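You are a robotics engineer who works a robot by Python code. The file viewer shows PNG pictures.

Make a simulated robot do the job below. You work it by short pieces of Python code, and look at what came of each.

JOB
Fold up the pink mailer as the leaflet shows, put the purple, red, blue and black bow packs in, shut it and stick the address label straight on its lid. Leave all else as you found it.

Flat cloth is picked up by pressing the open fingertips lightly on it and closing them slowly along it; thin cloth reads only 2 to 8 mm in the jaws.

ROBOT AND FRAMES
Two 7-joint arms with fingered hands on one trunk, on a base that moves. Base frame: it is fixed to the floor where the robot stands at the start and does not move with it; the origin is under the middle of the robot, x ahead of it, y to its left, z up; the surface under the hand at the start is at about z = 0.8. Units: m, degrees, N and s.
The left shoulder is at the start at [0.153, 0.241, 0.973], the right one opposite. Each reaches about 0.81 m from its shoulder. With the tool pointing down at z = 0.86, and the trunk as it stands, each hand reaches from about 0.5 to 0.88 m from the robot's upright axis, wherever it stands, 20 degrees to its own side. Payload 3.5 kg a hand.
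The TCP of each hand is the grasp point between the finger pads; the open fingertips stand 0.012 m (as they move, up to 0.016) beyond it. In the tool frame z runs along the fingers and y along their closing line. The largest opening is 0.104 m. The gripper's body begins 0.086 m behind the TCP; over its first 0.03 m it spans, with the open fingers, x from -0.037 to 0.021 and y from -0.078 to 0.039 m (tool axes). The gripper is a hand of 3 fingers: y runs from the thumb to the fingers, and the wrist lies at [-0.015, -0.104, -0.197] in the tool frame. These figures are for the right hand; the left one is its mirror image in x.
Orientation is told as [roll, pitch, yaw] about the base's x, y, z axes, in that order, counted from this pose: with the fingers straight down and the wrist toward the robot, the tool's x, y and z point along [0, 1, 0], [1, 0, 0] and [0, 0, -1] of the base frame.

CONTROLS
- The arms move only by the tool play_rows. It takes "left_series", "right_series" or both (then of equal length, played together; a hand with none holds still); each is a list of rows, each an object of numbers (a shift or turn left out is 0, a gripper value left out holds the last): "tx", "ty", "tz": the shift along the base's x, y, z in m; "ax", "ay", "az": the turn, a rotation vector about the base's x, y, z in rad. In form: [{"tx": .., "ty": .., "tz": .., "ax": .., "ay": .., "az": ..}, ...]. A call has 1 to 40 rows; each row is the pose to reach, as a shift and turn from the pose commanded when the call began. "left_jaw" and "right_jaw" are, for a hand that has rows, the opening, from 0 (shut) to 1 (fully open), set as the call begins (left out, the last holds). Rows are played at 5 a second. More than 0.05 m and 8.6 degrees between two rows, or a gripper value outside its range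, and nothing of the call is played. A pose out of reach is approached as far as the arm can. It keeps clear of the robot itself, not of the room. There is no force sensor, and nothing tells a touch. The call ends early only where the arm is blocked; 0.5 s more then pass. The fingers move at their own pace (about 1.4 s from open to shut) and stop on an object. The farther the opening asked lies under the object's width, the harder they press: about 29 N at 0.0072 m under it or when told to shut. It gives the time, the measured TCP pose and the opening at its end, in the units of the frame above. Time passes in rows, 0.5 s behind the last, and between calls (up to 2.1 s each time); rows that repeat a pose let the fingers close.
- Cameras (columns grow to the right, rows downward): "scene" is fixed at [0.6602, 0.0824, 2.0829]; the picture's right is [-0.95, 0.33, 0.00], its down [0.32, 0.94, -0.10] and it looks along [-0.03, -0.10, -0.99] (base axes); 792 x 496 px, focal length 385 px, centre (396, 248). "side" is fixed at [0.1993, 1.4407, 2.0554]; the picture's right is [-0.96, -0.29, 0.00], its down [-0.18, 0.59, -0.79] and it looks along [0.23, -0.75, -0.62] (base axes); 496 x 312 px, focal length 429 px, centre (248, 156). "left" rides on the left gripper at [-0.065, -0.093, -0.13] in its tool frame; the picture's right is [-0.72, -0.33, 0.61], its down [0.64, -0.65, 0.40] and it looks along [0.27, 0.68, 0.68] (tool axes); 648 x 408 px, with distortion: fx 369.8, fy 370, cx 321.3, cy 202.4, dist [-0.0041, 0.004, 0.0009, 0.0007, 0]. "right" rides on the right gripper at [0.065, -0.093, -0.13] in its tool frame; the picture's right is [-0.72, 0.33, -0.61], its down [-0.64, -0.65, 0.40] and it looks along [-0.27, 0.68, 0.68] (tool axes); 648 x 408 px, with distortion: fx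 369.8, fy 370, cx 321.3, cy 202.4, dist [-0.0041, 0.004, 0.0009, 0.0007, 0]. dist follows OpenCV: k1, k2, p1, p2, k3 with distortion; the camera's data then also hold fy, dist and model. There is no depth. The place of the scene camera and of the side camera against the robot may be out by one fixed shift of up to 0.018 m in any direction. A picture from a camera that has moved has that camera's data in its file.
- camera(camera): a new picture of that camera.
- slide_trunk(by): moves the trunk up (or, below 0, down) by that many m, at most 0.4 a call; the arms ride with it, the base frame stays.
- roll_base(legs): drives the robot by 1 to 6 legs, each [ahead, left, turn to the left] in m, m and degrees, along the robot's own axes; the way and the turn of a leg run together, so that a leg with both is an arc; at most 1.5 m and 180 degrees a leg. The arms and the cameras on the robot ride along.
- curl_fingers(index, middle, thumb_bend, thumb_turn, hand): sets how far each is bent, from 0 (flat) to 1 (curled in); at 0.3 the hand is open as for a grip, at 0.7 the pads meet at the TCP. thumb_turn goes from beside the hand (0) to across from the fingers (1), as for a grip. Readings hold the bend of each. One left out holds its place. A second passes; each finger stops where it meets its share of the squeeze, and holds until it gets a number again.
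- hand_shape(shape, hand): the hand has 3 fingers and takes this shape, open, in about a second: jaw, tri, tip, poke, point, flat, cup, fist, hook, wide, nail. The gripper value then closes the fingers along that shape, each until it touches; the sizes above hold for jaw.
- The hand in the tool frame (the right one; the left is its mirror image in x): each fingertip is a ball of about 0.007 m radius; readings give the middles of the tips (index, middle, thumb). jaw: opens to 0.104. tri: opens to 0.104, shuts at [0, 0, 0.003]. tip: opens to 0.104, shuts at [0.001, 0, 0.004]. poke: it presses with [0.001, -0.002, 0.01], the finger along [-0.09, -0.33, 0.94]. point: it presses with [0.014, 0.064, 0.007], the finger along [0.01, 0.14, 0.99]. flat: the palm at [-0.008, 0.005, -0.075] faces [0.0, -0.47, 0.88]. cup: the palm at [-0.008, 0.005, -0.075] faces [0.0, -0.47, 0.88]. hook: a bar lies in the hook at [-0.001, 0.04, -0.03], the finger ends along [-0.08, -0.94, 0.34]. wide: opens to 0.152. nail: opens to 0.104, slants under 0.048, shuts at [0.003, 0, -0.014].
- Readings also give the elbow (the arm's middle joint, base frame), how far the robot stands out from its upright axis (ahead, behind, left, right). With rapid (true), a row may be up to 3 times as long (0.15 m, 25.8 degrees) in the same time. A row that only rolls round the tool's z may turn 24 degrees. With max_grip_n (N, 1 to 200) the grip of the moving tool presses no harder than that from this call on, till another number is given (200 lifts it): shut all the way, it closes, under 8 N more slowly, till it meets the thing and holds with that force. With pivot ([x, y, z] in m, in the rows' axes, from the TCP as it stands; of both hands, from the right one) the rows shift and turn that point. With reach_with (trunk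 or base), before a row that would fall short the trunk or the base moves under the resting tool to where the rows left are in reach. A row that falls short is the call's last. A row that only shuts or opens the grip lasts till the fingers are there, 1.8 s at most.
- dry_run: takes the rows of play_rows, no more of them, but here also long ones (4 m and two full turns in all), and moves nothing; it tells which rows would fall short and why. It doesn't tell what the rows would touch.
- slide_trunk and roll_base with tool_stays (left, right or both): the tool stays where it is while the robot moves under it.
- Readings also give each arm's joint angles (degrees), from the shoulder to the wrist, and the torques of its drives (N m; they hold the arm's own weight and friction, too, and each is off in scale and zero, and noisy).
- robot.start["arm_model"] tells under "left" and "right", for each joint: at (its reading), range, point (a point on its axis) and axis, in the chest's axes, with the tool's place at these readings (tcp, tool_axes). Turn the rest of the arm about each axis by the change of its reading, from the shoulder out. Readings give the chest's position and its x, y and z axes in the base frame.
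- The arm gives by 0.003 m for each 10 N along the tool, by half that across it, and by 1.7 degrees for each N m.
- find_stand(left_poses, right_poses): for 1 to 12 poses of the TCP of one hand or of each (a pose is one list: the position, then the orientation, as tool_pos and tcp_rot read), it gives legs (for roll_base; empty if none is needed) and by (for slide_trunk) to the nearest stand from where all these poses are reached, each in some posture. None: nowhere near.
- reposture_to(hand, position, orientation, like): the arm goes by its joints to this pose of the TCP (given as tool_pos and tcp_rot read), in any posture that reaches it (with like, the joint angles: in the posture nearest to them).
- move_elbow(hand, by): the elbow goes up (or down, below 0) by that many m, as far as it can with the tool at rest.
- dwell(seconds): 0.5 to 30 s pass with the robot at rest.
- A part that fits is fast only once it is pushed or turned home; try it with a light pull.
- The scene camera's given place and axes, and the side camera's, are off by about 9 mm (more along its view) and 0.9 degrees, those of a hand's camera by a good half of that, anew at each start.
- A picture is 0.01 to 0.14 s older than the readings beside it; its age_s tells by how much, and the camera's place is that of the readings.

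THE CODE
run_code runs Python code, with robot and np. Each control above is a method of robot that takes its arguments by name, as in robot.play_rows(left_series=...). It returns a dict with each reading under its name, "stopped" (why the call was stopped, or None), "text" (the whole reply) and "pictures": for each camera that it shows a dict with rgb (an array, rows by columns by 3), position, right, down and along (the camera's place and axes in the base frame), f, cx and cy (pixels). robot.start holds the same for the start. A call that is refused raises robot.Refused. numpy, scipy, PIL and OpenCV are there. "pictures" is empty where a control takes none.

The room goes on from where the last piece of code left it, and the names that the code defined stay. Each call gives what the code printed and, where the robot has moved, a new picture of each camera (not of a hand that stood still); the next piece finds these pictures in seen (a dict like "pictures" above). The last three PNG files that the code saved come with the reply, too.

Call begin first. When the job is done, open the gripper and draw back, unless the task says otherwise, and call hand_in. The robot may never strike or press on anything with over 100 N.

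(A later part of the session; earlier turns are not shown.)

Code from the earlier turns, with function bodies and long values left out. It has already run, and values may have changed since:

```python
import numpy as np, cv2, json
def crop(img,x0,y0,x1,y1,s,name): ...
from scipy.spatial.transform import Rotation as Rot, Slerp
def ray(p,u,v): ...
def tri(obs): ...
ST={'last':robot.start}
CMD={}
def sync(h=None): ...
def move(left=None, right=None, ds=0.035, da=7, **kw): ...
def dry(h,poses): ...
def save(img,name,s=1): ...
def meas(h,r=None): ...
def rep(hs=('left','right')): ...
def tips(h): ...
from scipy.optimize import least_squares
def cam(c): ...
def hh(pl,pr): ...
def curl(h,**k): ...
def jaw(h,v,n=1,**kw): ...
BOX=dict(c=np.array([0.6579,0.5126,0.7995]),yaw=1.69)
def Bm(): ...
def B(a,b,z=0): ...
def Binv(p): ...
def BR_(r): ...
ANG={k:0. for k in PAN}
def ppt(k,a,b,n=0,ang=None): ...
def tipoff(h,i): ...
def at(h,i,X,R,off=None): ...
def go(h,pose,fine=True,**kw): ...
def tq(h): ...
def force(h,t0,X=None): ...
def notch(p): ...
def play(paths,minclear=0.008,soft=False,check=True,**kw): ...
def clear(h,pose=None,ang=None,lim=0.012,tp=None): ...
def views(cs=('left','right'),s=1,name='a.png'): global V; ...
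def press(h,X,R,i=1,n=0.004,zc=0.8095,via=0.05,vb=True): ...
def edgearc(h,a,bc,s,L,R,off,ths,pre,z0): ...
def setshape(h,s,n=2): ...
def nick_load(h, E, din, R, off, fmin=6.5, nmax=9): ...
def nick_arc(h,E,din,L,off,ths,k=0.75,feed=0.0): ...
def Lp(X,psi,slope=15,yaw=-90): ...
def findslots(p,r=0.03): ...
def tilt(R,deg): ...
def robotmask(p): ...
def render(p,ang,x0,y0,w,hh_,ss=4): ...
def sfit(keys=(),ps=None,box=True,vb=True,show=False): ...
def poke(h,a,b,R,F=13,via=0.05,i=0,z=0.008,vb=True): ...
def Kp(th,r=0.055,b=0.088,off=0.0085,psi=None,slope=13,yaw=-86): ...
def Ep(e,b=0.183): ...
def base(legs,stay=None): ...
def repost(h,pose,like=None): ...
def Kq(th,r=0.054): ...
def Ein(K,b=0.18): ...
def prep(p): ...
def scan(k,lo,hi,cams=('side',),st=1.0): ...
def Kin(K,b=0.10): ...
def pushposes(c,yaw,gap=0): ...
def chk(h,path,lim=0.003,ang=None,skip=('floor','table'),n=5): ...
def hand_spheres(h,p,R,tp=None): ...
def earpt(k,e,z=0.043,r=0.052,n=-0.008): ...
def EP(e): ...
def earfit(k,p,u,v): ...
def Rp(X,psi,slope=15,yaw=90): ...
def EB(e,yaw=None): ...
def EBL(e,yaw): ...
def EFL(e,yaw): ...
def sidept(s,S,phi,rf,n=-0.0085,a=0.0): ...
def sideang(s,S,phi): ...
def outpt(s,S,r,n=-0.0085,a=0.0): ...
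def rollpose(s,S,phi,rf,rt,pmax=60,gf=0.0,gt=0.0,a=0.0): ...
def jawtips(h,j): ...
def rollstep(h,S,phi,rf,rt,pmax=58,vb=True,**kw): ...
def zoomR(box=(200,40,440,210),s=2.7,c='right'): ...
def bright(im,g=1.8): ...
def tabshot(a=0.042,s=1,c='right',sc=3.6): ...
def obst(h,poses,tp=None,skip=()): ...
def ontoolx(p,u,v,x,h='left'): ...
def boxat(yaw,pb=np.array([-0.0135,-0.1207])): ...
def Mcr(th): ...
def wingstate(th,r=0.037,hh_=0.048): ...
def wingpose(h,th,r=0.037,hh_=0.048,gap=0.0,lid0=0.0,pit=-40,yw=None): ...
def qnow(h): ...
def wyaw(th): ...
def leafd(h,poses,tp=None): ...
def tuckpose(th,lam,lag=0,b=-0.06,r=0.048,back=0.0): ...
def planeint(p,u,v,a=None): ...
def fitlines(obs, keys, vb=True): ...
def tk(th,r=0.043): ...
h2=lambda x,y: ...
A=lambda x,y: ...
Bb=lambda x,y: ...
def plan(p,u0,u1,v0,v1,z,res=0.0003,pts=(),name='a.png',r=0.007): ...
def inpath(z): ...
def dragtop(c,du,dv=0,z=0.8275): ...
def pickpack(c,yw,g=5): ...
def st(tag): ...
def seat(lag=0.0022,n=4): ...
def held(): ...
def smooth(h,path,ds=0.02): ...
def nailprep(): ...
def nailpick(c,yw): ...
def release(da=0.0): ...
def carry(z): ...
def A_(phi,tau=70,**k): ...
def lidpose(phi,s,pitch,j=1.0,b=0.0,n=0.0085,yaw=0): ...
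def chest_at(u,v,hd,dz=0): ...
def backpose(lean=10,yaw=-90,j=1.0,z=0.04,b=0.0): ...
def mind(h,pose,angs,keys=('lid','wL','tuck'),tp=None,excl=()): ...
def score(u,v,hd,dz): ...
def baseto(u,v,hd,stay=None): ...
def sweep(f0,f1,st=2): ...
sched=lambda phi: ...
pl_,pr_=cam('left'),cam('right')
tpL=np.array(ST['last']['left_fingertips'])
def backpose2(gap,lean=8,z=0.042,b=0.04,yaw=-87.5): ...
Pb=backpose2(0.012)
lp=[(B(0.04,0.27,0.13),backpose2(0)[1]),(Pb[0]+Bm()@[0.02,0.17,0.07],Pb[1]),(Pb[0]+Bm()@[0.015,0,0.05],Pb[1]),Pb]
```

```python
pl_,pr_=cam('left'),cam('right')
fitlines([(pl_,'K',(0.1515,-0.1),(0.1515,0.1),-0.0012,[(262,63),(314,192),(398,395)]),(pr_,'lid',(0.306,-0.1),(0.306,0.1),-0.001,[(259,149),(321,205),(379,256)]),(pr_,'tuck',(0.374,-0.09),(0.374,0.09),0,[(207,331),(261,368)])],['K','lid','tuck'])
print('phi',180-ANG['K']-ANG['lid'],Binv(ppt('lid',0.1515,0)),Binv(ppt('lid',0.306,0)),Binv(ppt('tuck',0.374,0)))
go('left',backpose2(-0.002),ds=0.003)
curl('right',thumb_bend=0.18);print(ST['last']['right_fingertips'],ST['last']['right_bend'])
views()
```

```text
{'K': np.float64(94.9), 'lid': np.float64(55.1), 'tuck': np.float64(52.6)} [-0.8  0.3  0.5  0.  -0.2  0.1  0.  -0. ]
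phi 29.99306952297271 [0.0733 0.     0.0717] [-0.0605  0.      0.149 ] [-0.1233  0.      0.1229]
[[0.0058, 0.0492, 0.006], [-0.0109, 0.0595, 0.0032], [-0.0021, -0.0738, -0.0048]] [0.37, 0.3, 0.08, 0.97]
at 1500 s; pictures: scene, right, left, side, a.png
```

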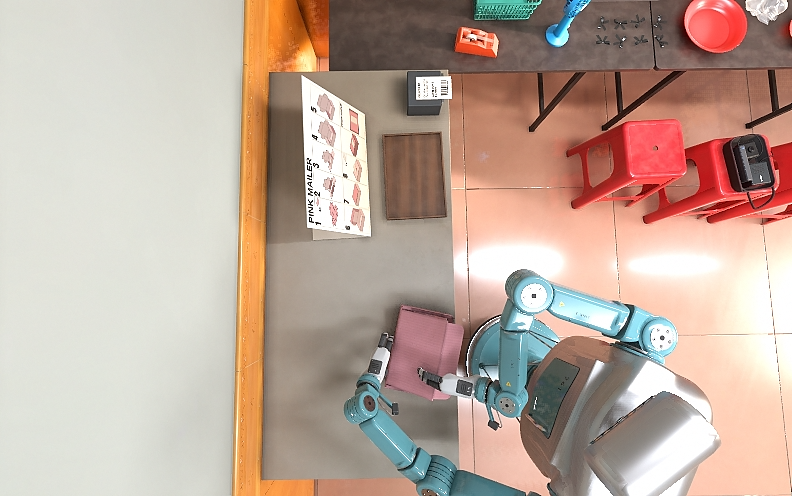

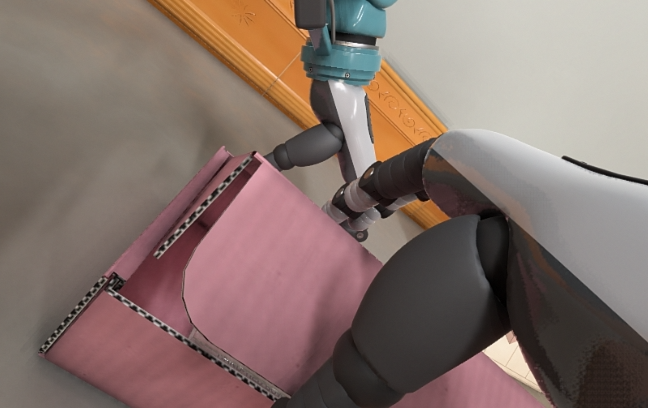

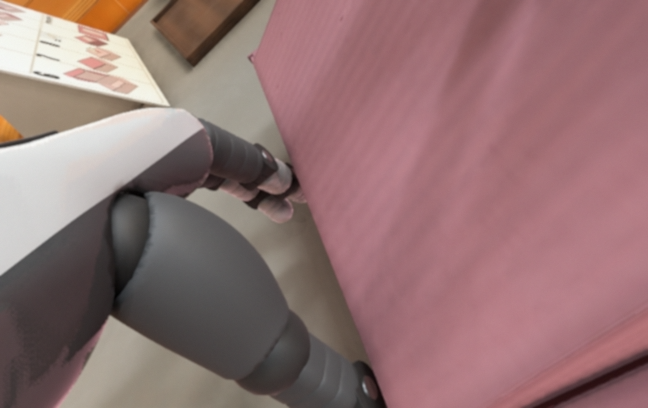

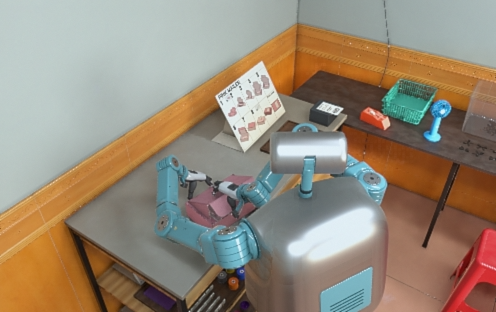

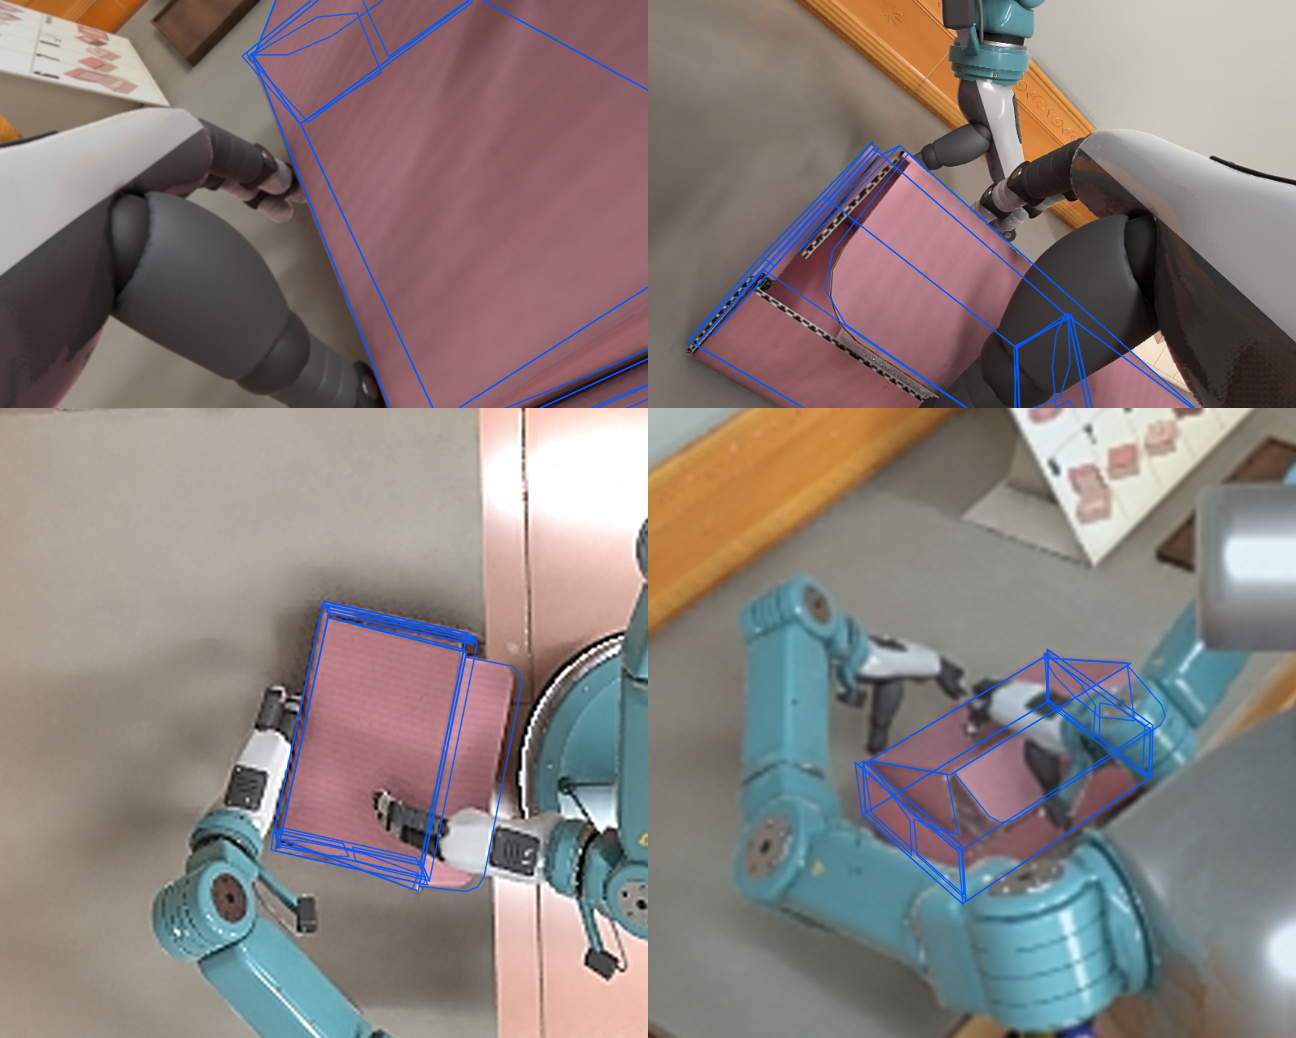

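```python
prA=cam('right');sync('right')
X=tips('right')[0].copy();offI=tipoff('right',0)
path=[at('right',0,X,BR_([0,pt,0]),offI) for pt in np.arange(-18,4.1,2.5)]
print(dry('right',path).split('\n')[0],[round(hh(CMD['left'],q),3) for q in path[::3]])
play({'right':path})
prB=cam('right');print([Binv(t).round(4) for t in tips('right')],ST['last']['right_fingertips'])
save(np.hstack([prA['rgb'][100:,:420],prB['rgb'][100:,:420]]),'b.png',2)
views()
```

```text
every row is in reach [np.float64(0.071), np.float64(0.069), np.float64(0.065)]
[array([-0.0185,  0.0582,  0.1357]), array([-0.0081,  0.0415,  0.1381]), array([-0.1411,  0.0499,  0.1505])] [[0.0058, 0.0492, 0.006], [-0.0109, 0.0595, 0.0032], [-0.0021, -0.0738, -0.0048]]
at 1505 s; pictures: scene, right, side, b.png, a.png
```

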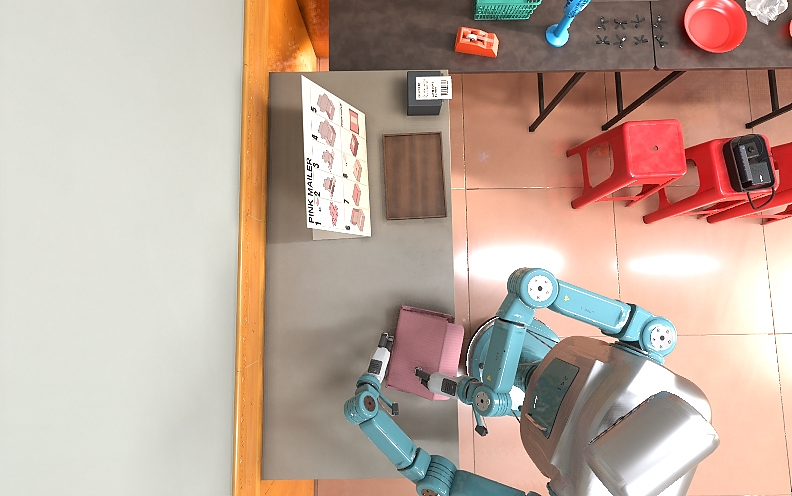

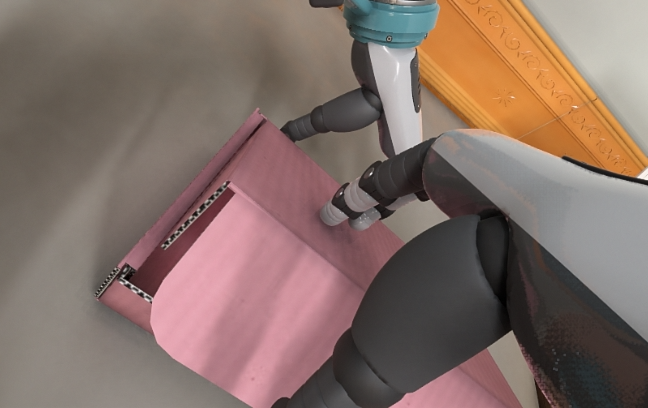

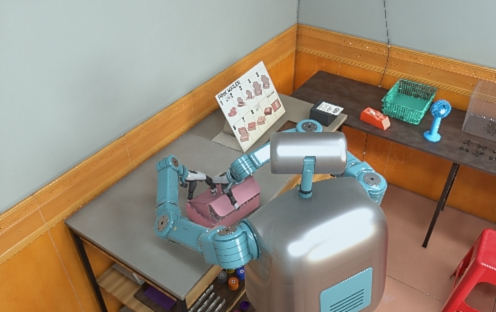

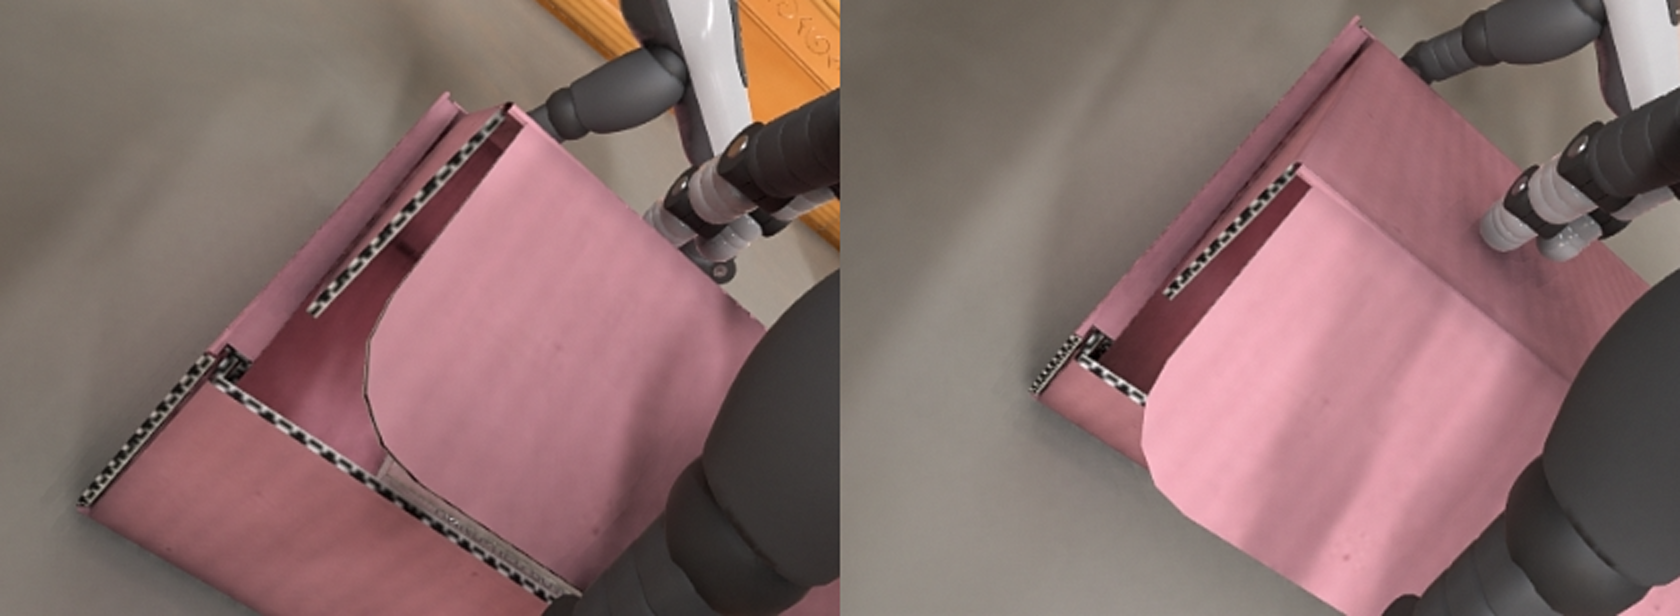

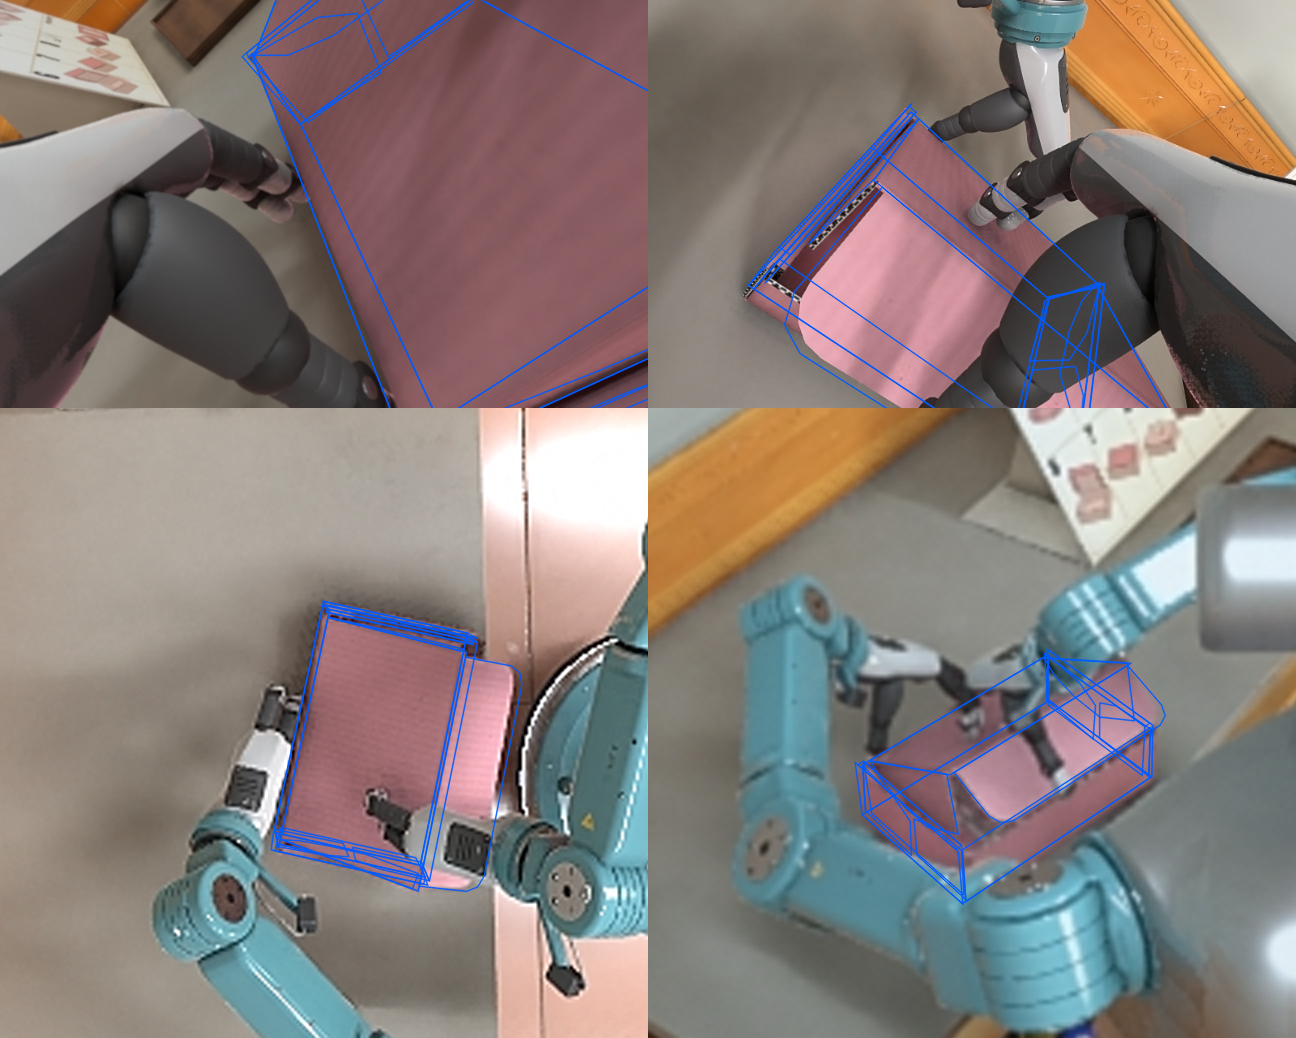

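```python
TA=lambda x,y:(prA,x/2-.25,100+y/2-.25);TB=lambda x,y:(prB,(x-840)/2-.25,100+y/2-.25)
pairs={'lid corner':((511,103),(1298,163)),'tuck root':((523,125),(1309,186)),'tuck c1':((366,390),(1143,440)),'tuck c2':((383,447),(1154,485)),'tuck c3':((420,483),(1190,514)),'flap corner':((312,316),(1167,299)),'F top left':((216,380),(1082,362)),'SL top back':((446,94),(1356,17)),'front-left bottom':((80,507),(1031,394))}
for k,(a,b) in pairs.items():
    X,e=tri([TA(*a),TB(*b)]);print(k,Binv(X).round(4),np.round(e,4))
```

```text
lid corner [-0.0588  0.1104  0.1472] [0.0007 0.0007]
tuck root [-0.0609  0.1056  0.1463] [0.0005 0.0005]
tuck c1 [-0.1125  0.0988  0.1174] [0. 0.]
tuck c2 [-0.1176  0.0915  0.115 ] [0.0001 0.0001]
tuck c3 [-0.118   0.0824  0.1134] [0.0004 0.0004]
flap corner [-0.0707  0.1108  0.0808] [0.0005 0.0005]
F top left [-0.0943  0.1169  0.0766] [0.0001 0.0001]
SL top back [0.0717 0.1237 0.0716] [0.0013 0.0013]
front-left bottom [-0.0894  0.121   0.0085] [0.0007 0.0007]
at 1505 s; pictures: none, as the robot has not moved
```

```python
BOX['c']=BOX['c']+Bm()@[-0.007,0,0];ANG.update(K=89,lid=180-89-28.6,tuck=58,F=86)
curl('right',thumb_bend=0.51);curl('right',thumb_bend=0.51)
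print(ST['last']['right_fingertips'],ST['last']['right_bend'],[Binv(t).round(4) for t in tips('right')])
print(clear('right',meas('right'),None,0.02),[Binv(t).round(4) for t in tips('left')])
views()
```

```text
[[0.0058, 0.0492, 0.006], [-0.0109, 0.0595, 0.0032], [0.0037, -0.0329, 0.0035]] [0.37, 0.3, 0.48, 0.98] [array([-0.0114,  0.058 ,  0.1358]), array([-0.001 ,  0.0413,  0.1382]), array([-0.0934,  0.0557,  0.1409])]
['lid-idx13 4', 'tuck-thb25 6'] [array([ 0.0938, -0.0187,  0.0417]), array([ 0.1106, -0.0176,  0.0383]), array([0.0944, 0.0999, 0.0423])]
at 1509 s; pictures: scene, right, side, a.png
```

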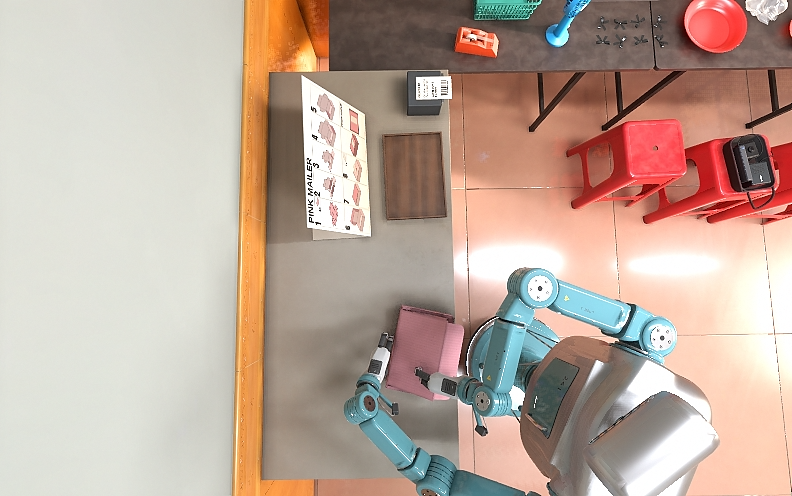

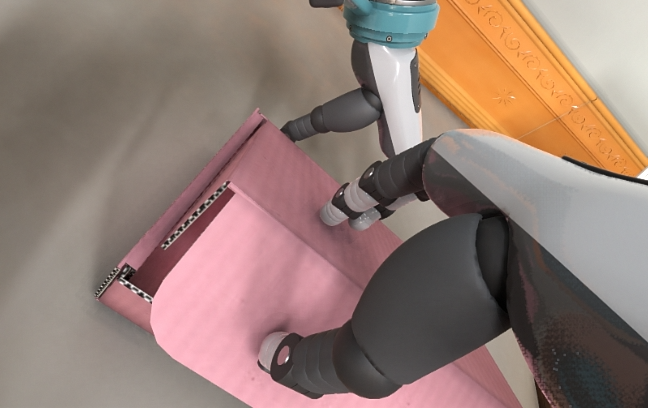

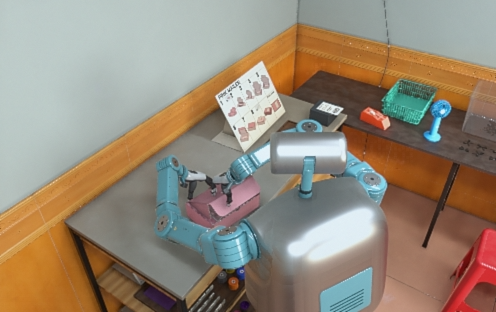

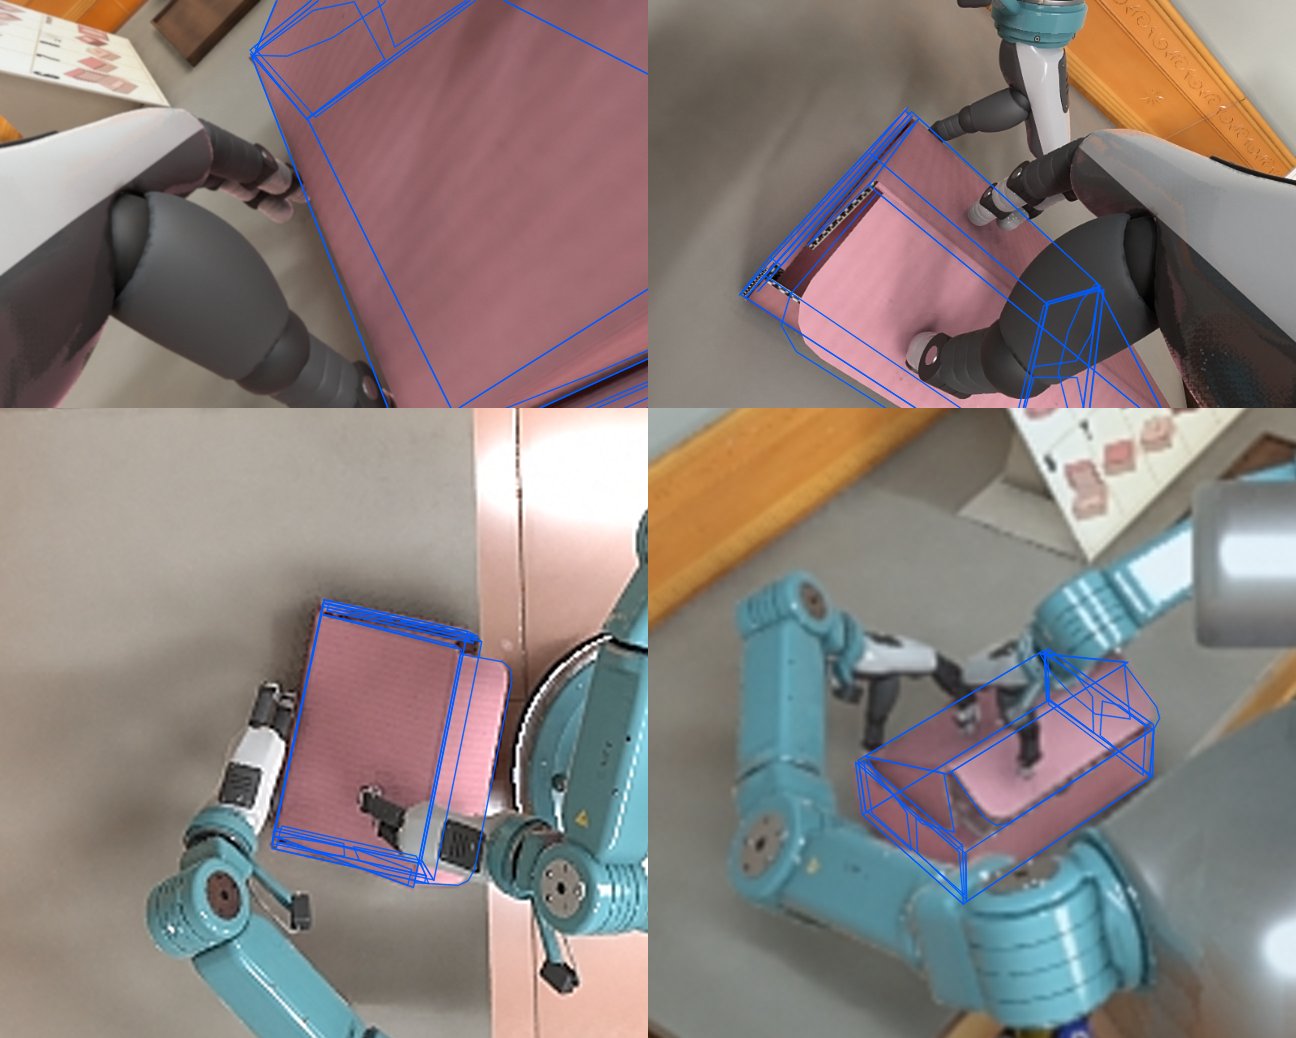

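```python
from scipy.optimize import brentq
offI=tipoff('right',0);offT=tipoff('right',2)
def tk(phi,tau,r=0.042,nT=0.0105,nI=0.012,da=0.0):
    ang=A_(phi,tau);T=Binv(ppt('tuck',0.306+r,0.0555,-nT,ang))
    o=offI-offT;D=np.hypot(o[1],o[2])
    I=lambda s:Binv(ppt('lid',0.306-s,0.0555,-nI,ang))
    s=brentq(lambda s:np.hypot(*(I(s)-T)[[0,2]])-D,0.0,0.12)
    d=I(s)-T;pt=-(np.degrees(np.arctan2(d[2],d[0]))+np.degrees(np.arctan2(o[2],o[1])))
    P=at('right',2,B(*(T+[da,0,0])),BR_([0,pt,0]),offT)
    return P,s,pt
for f,t in [(28.6,52),(29,58),(31,75),(31,90),(31,102),(22,102)]:
    P,s,pt=tk(f,t);print(f,t,round(s,4),round(pt,1),Binv(P[0]).round(4),Binv(P[0]+P[1]@offI).round(4),clear('right',P,A_(f,t),0.006),round(hh(CMD['left'],P),3))
path=[tk(f,t)[0] for f,t in zip(np.interp(np.arange(52,86,3),[52,60,80],[28.6,29,31]),np.arange(52,86,3))]
print(dry('right',path[::3]+[tk(31,102)[0],tk(22,102)[0]]).split('\n')[0])
```

```text
28.6 52 0.0384 -1.2 [-0.0648  0.0518  0.1431] [-0.0155  0.0576  0.1381] ['lid-idx13 4', 'tuck-thb25 2'] 0.067
29 58 0.0394 -3.5 [-0.0636  0.0518  0.1412] [-0.0141  0.0576  0.1383] ['lid-idx13 4', 'tuck-thb25 3'] 0.067
31 75 0.0443 -8.1 [-0.0571  0.0518  0.138 ] [-0.0076  0.0576  0.139 ] ['lid-idx13 4', 'tuck-thb25 2'] 0.064
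31 90 0.0514 -11.8 [-0.0508  0.0518  0.1311] [-0.0014  0.0576  0.1354] ['lid-idx13 4', 'tuck-thb25 2'] 0.062
31 102 0.0592 -13.0 [-0.044   0.0518  0.1261] [0.0053 0.0576 0.1313] ['lid-idx13 4', 'tuck-thb25 3'] 0.059
22 102 0.0592 -22.0 [-0.0509  0.0518  0.1059] [-0.0031  0.0576  0.1188] ['lid-idx13 4', 'tuck-thb25 2'] 0.071
every row is in reach
at 1511 s; pictures: scene, side
```

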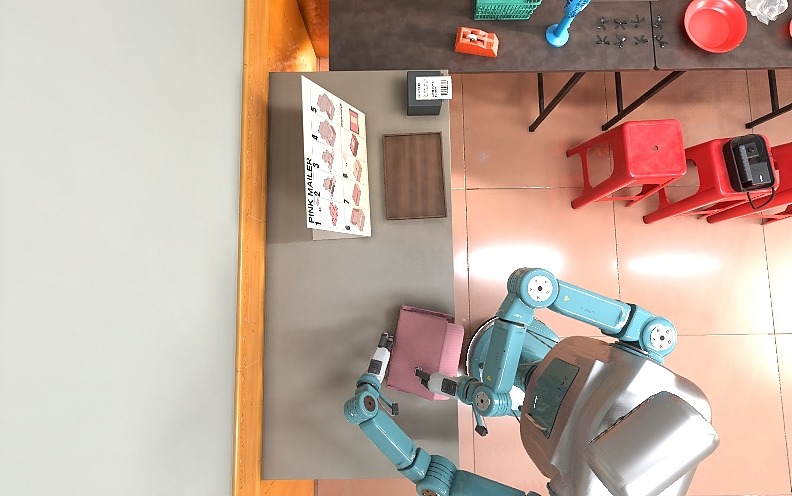

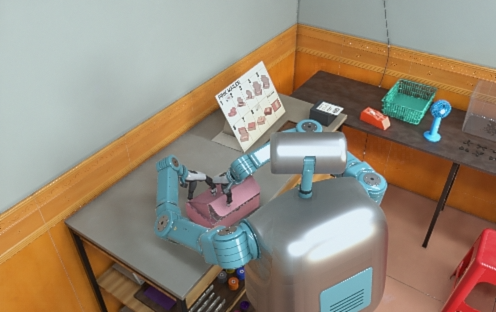

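```python
qR0=tq('right');qL0=tq('left')
move(right=path[0],ds=0.003,da=2)
play({'right':path})
ANG.update(lid=180-89-31,tuck=85)
def stat():
    print('tips',[Binv(t).round(4) for t in tips('right')],'F R',force('right',qR0).round(1),'L',force('left',qL0).round(1),'Ltips',[Binv(t).round(4)[0] for t in tips('left')])
    views();p=cam('right');crop(p['rgb'],40,90,420,408,3,'b.png');return p
p=stat()
```

```text
tips [array([-0.0057,  0.0595,  0.1391]), array([0.0057, 0.0426, 0.1434]), array([-0.0879,  0.0548,  0.1248])] F R [-1.3  0.6 -0.2] L [-0.1  0.1  0.3] Ltips [np.float64(0.0937), np.float64(0.1106), np.float64(0.0943)]
at 1518 s; pictures: scene, right, side, a.png, b.png
```

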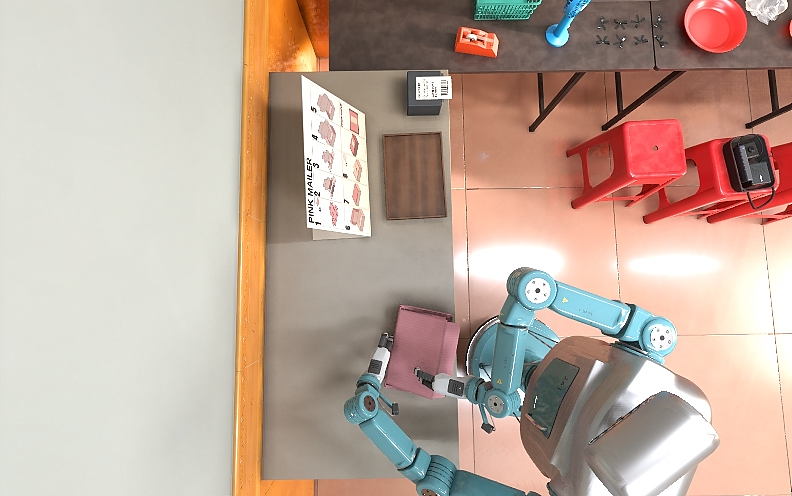

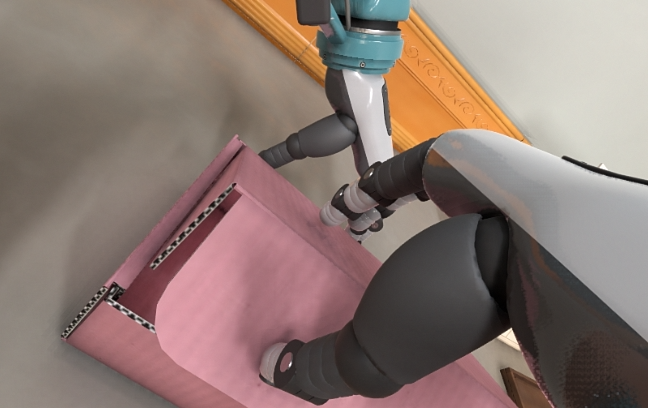

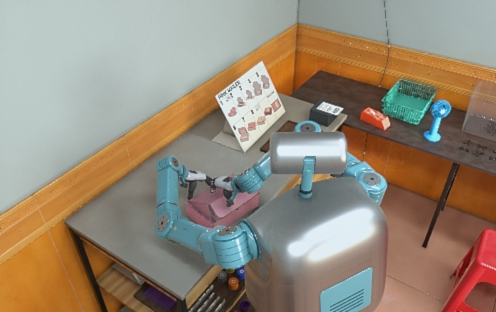

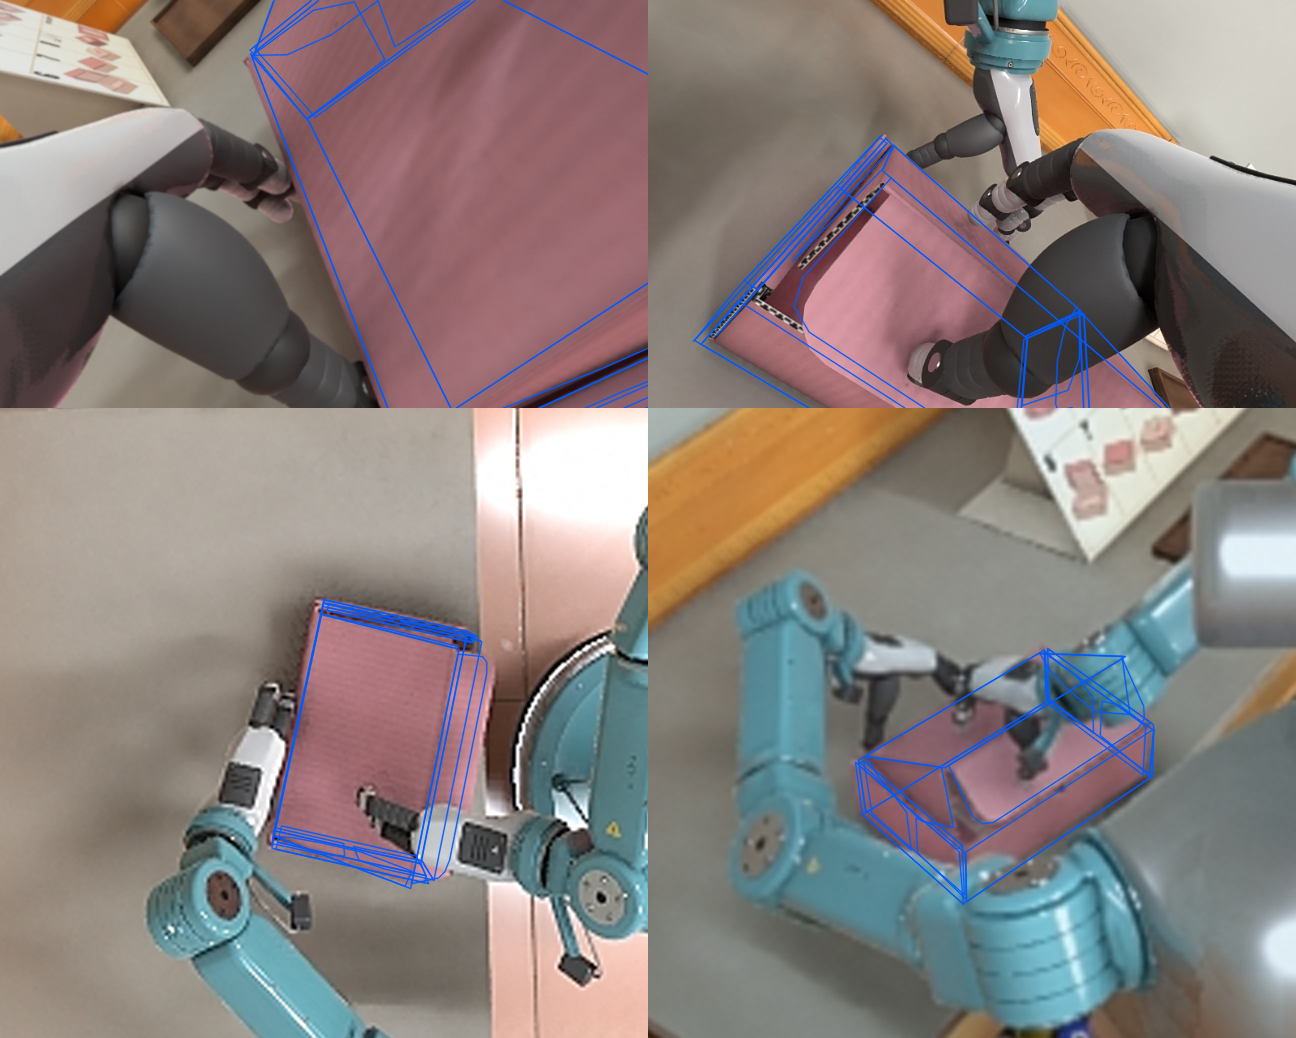

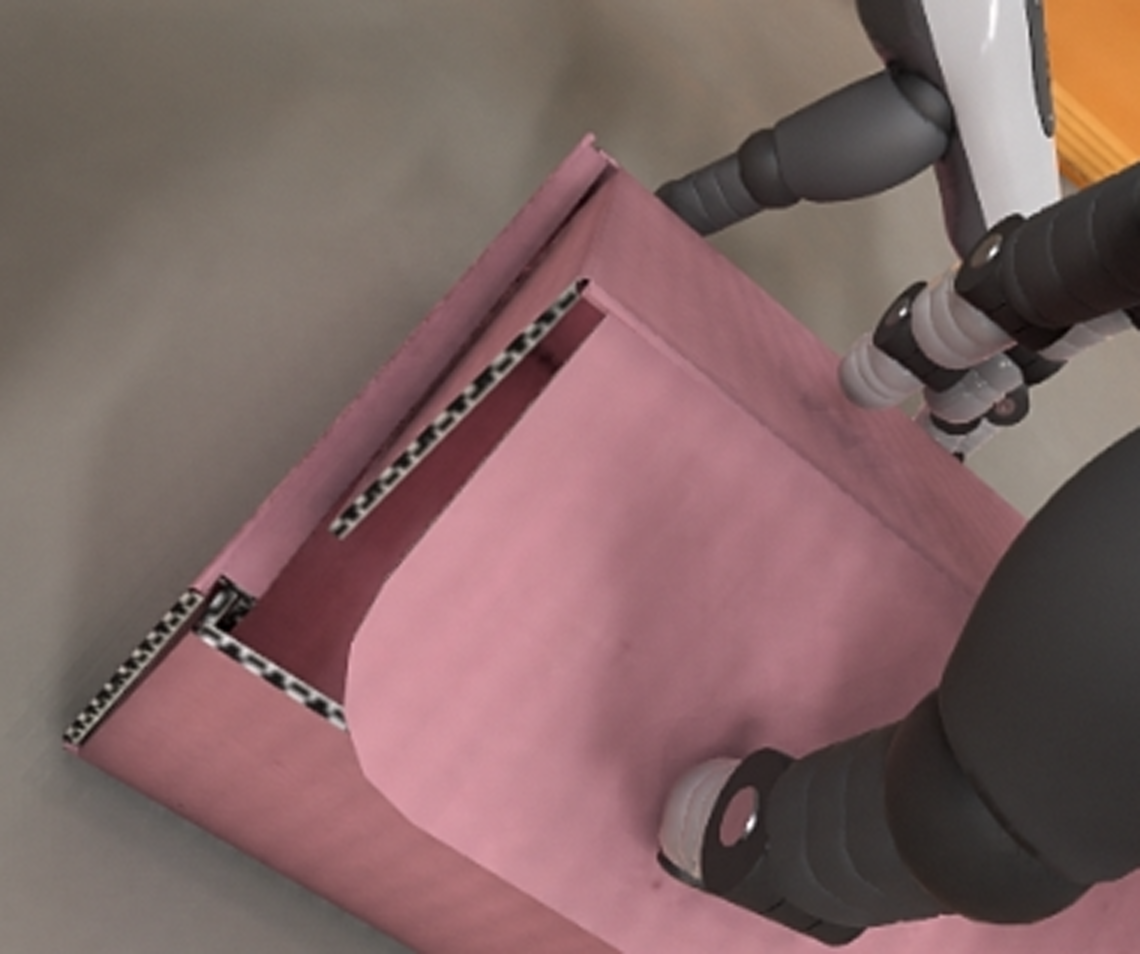

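```python
MP={'lc':('lid',0.305,0.111,-0.001),'root':('tuck',0.308,0.1065,-0.001),'v1':('tuck',0.348,0.107,-0.001),'v2':('tuck',0.3576,0.105,-0.001),'v3':('tuck',0.3657,0.0997,-0.001),'v4':('tuck',0.371,0.0916,-0.001),'v5':('tuck',0.373,0.082,-0.001),
    'Ft':('F',-0.152,0.118,-0.001),'Sb':('SL',0.0795,0.197,-0.001),'Sf':('SL',-0.0795,0.197,-0.001),'S0':('SL',-0.0795,0.1255,-0.001),'SRb':('SR',0.0795,-0.197,-0.001)}
def pfit(obs,lines=(),keys=('lid','tuck','F','K'),vb=True):
    c0,y0,a0=BOX['c'].copy(),BOX['yaw'],dict(ANG);M=Bm()
    def setx(x):
        BOX['c']=c0+M@np.r_[x[:2],0]/1000;BOX['yaw']=y0+x[2]
        for i,k in enumerate(keys): ANG[k]=a0[k]+x[3+i]
    def f(x):
        setx(x);r=[]
        for p,k,(u,v) in obs:
            X=ppt(*MP[k]);o,d=ray(p,u,v);w=X-o;r+=list((w-d*(w@d))*1000)
        for p,k,P0,P1,n,uv in lines:
            X0,X1=ppt(k,*P0,n),ppt(k,*P1,n)
            for u,v in uv:
                o,d=ray(p,u,v);nn=np.cross(X1-X0,d);r.append((X0-o)@nn/np.linalg.norm(nn)*1000)
        r+=[0.3*(ANG['K']-89),0.2*(ANG['F']-87),0.3*x[2]]
        return np.array(r)
    s=least_squares(f,np.zeros(3+len(keys)),diff_step=None,x_scale=1.0);setx(s.x)
    if vb: print('shift',s.x[:3].round(1),{k:round(ANG[k],1) for k in keys},'phi %.1f'%(180-ANG['K']-ANG['lid']),'rms %.2f'%np.sqrt(np.mean(s.fun**2)),'\n edge',Binv(ppt('tuck',0.373,0)).round(4),'rim',Binv(ppt('F',-0.152,0)).round(4),'crease',Binv(ppt('lid',0.306,0)).round(4))
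cr=lambda x,y:(40+x/3-0.33,90+y/3-0.33)
pl_=cam('left')
pfit([(p,k,cr(*xy)) for k,xy in {'lc':(585,281),'root':(607,318),'v1':(390,578),'v2':(352,642),'v4':(362,772),'v5':(413,821),'Ft':(200,630),'Sb':(589,134),'Sf':(192,592),'S0':(65,742)}.items()]+[(pl_,'SRb',(244,61))],[(pl_,'K',(0.1515,-0.1),(0.1515,0.1),-0.0012,[(250,70),(295,195),(378,395)])])
print([Binv(t).round(4) for t in tips('right')],clear('right',meas('right'),None,0.02))
views()
```

```text
shift [ 6.  -2.1  1. ] {'lid': np.float64(59.1), 'tuck': np.float64(78.0), 'F': np.float64(86.9), 'K': np.float64(92.0)} phi 28.9 rms 1.07 
 edge [-0.1022  0.      0.096 ] rim [-0.0835  0.      0.0724] crease [-0.0583  0.      0.1466]
[array([-0.0106,  0.0619,  0.1391]), array([0.0005, 0.0448, 0.1434]), array([-0.0928,  0.0586,  0.1248])] ['lid-idx13 8', 'tuck-thb25 4']
at 1521 s; pictures: a.png
```

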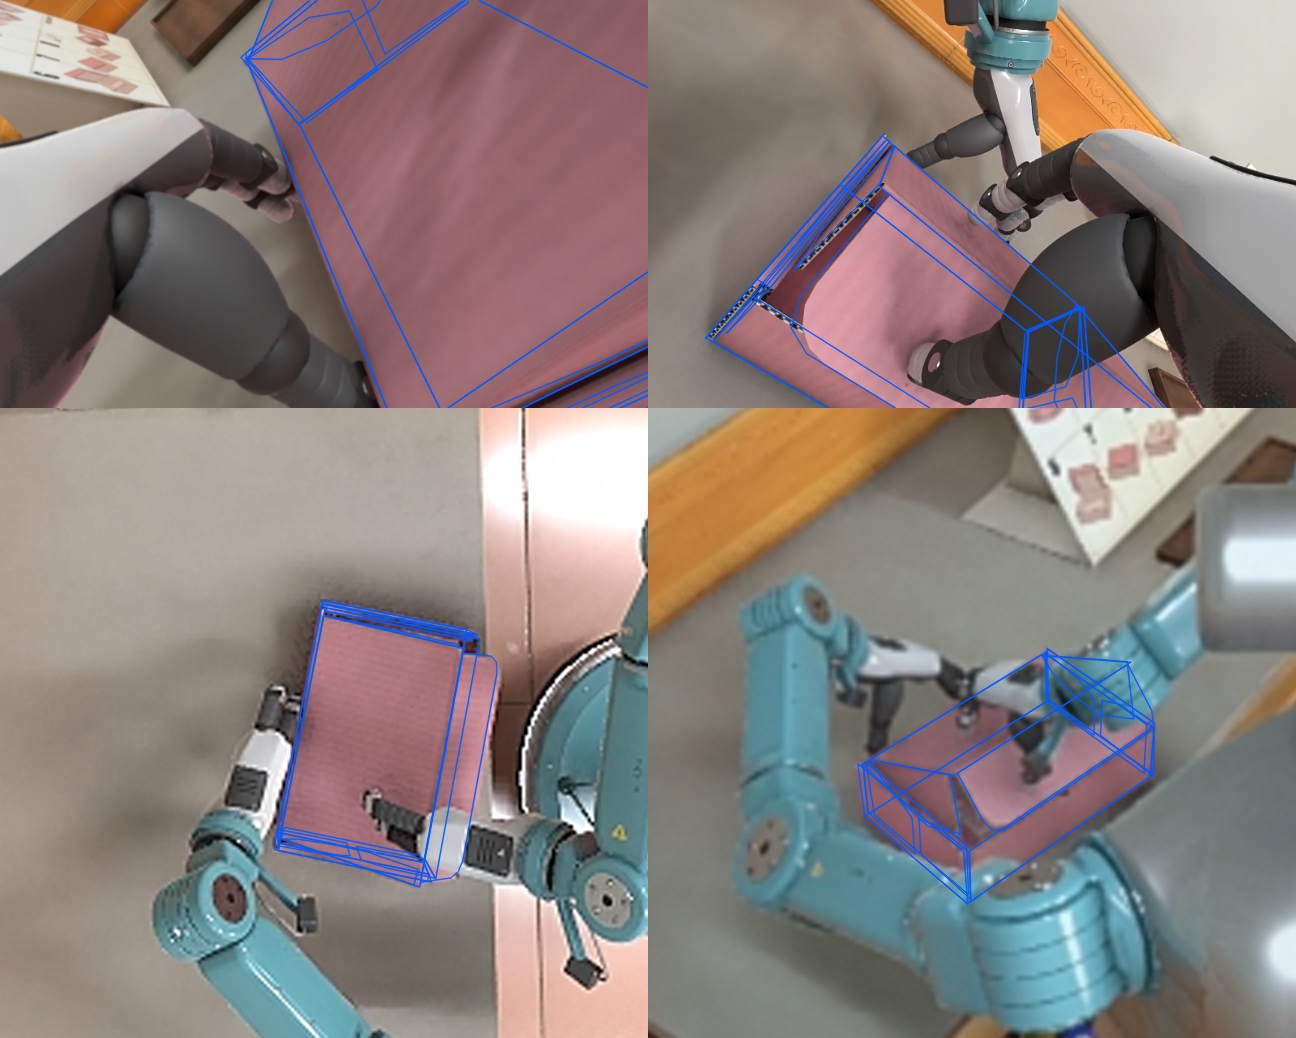

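```python
offI=tipoff('right',0);offT=tipoff('right',2)
def tk(phi,tau,r=0.039,nT=0.0112,nI=0.0135,b=0.0586):
    ang=A_(phi,tau);T=Binv(ppt('tuck',0.306+r,b,-nT,ang))
    o=offI-offT;D=np.hypot(o[1],o[2])
    I=lambda s:Binv(ppt('lid',0.306-s,b,-nI,ang))
    s=brentq(lambda s:np.hypot(*(I(s)-T)[[0,2]])-D,0.0,0.12)
    d=I(s)-T;pt=-(np.degrees(np.arctan2(d[2],d[0]))+np.degrees(np.arctan2(o[2],o[1])))
    return at('right',2,B(*T),BR_([0,pt,0]),offT)
path=[tk(f,t) for f,t in zip(np.linspace(29,30.5,8),np.linspace(79,95,8))]
print((path[0][0]-CMD['right'][0]).round(4),(meas('right')[0]-CMD['right'][0]).round(4))
play({'right':path});ANG.update(lid=180-ANG['K']-30.5,tuck=95)
p=stat()
```

```text
[0.0018 0.0021 0.0001] [0.0002 0.0018 0.0021]
tips [array([-0.0014,  0.065 ,  0.1349]), array([0.0101, 0.0481, 0.1391]), array([-0.0863,  0.0596,  0.1212])] F R [-3.9  0.4  1.9] L [ 1.5 -0.9 -0.2] Ltips [np.float64(0.0885), np.float64(0.1047), np.float64(0.0909)]
at 1525 s; pictures: scene, right, left, side, a.png, b.png
```

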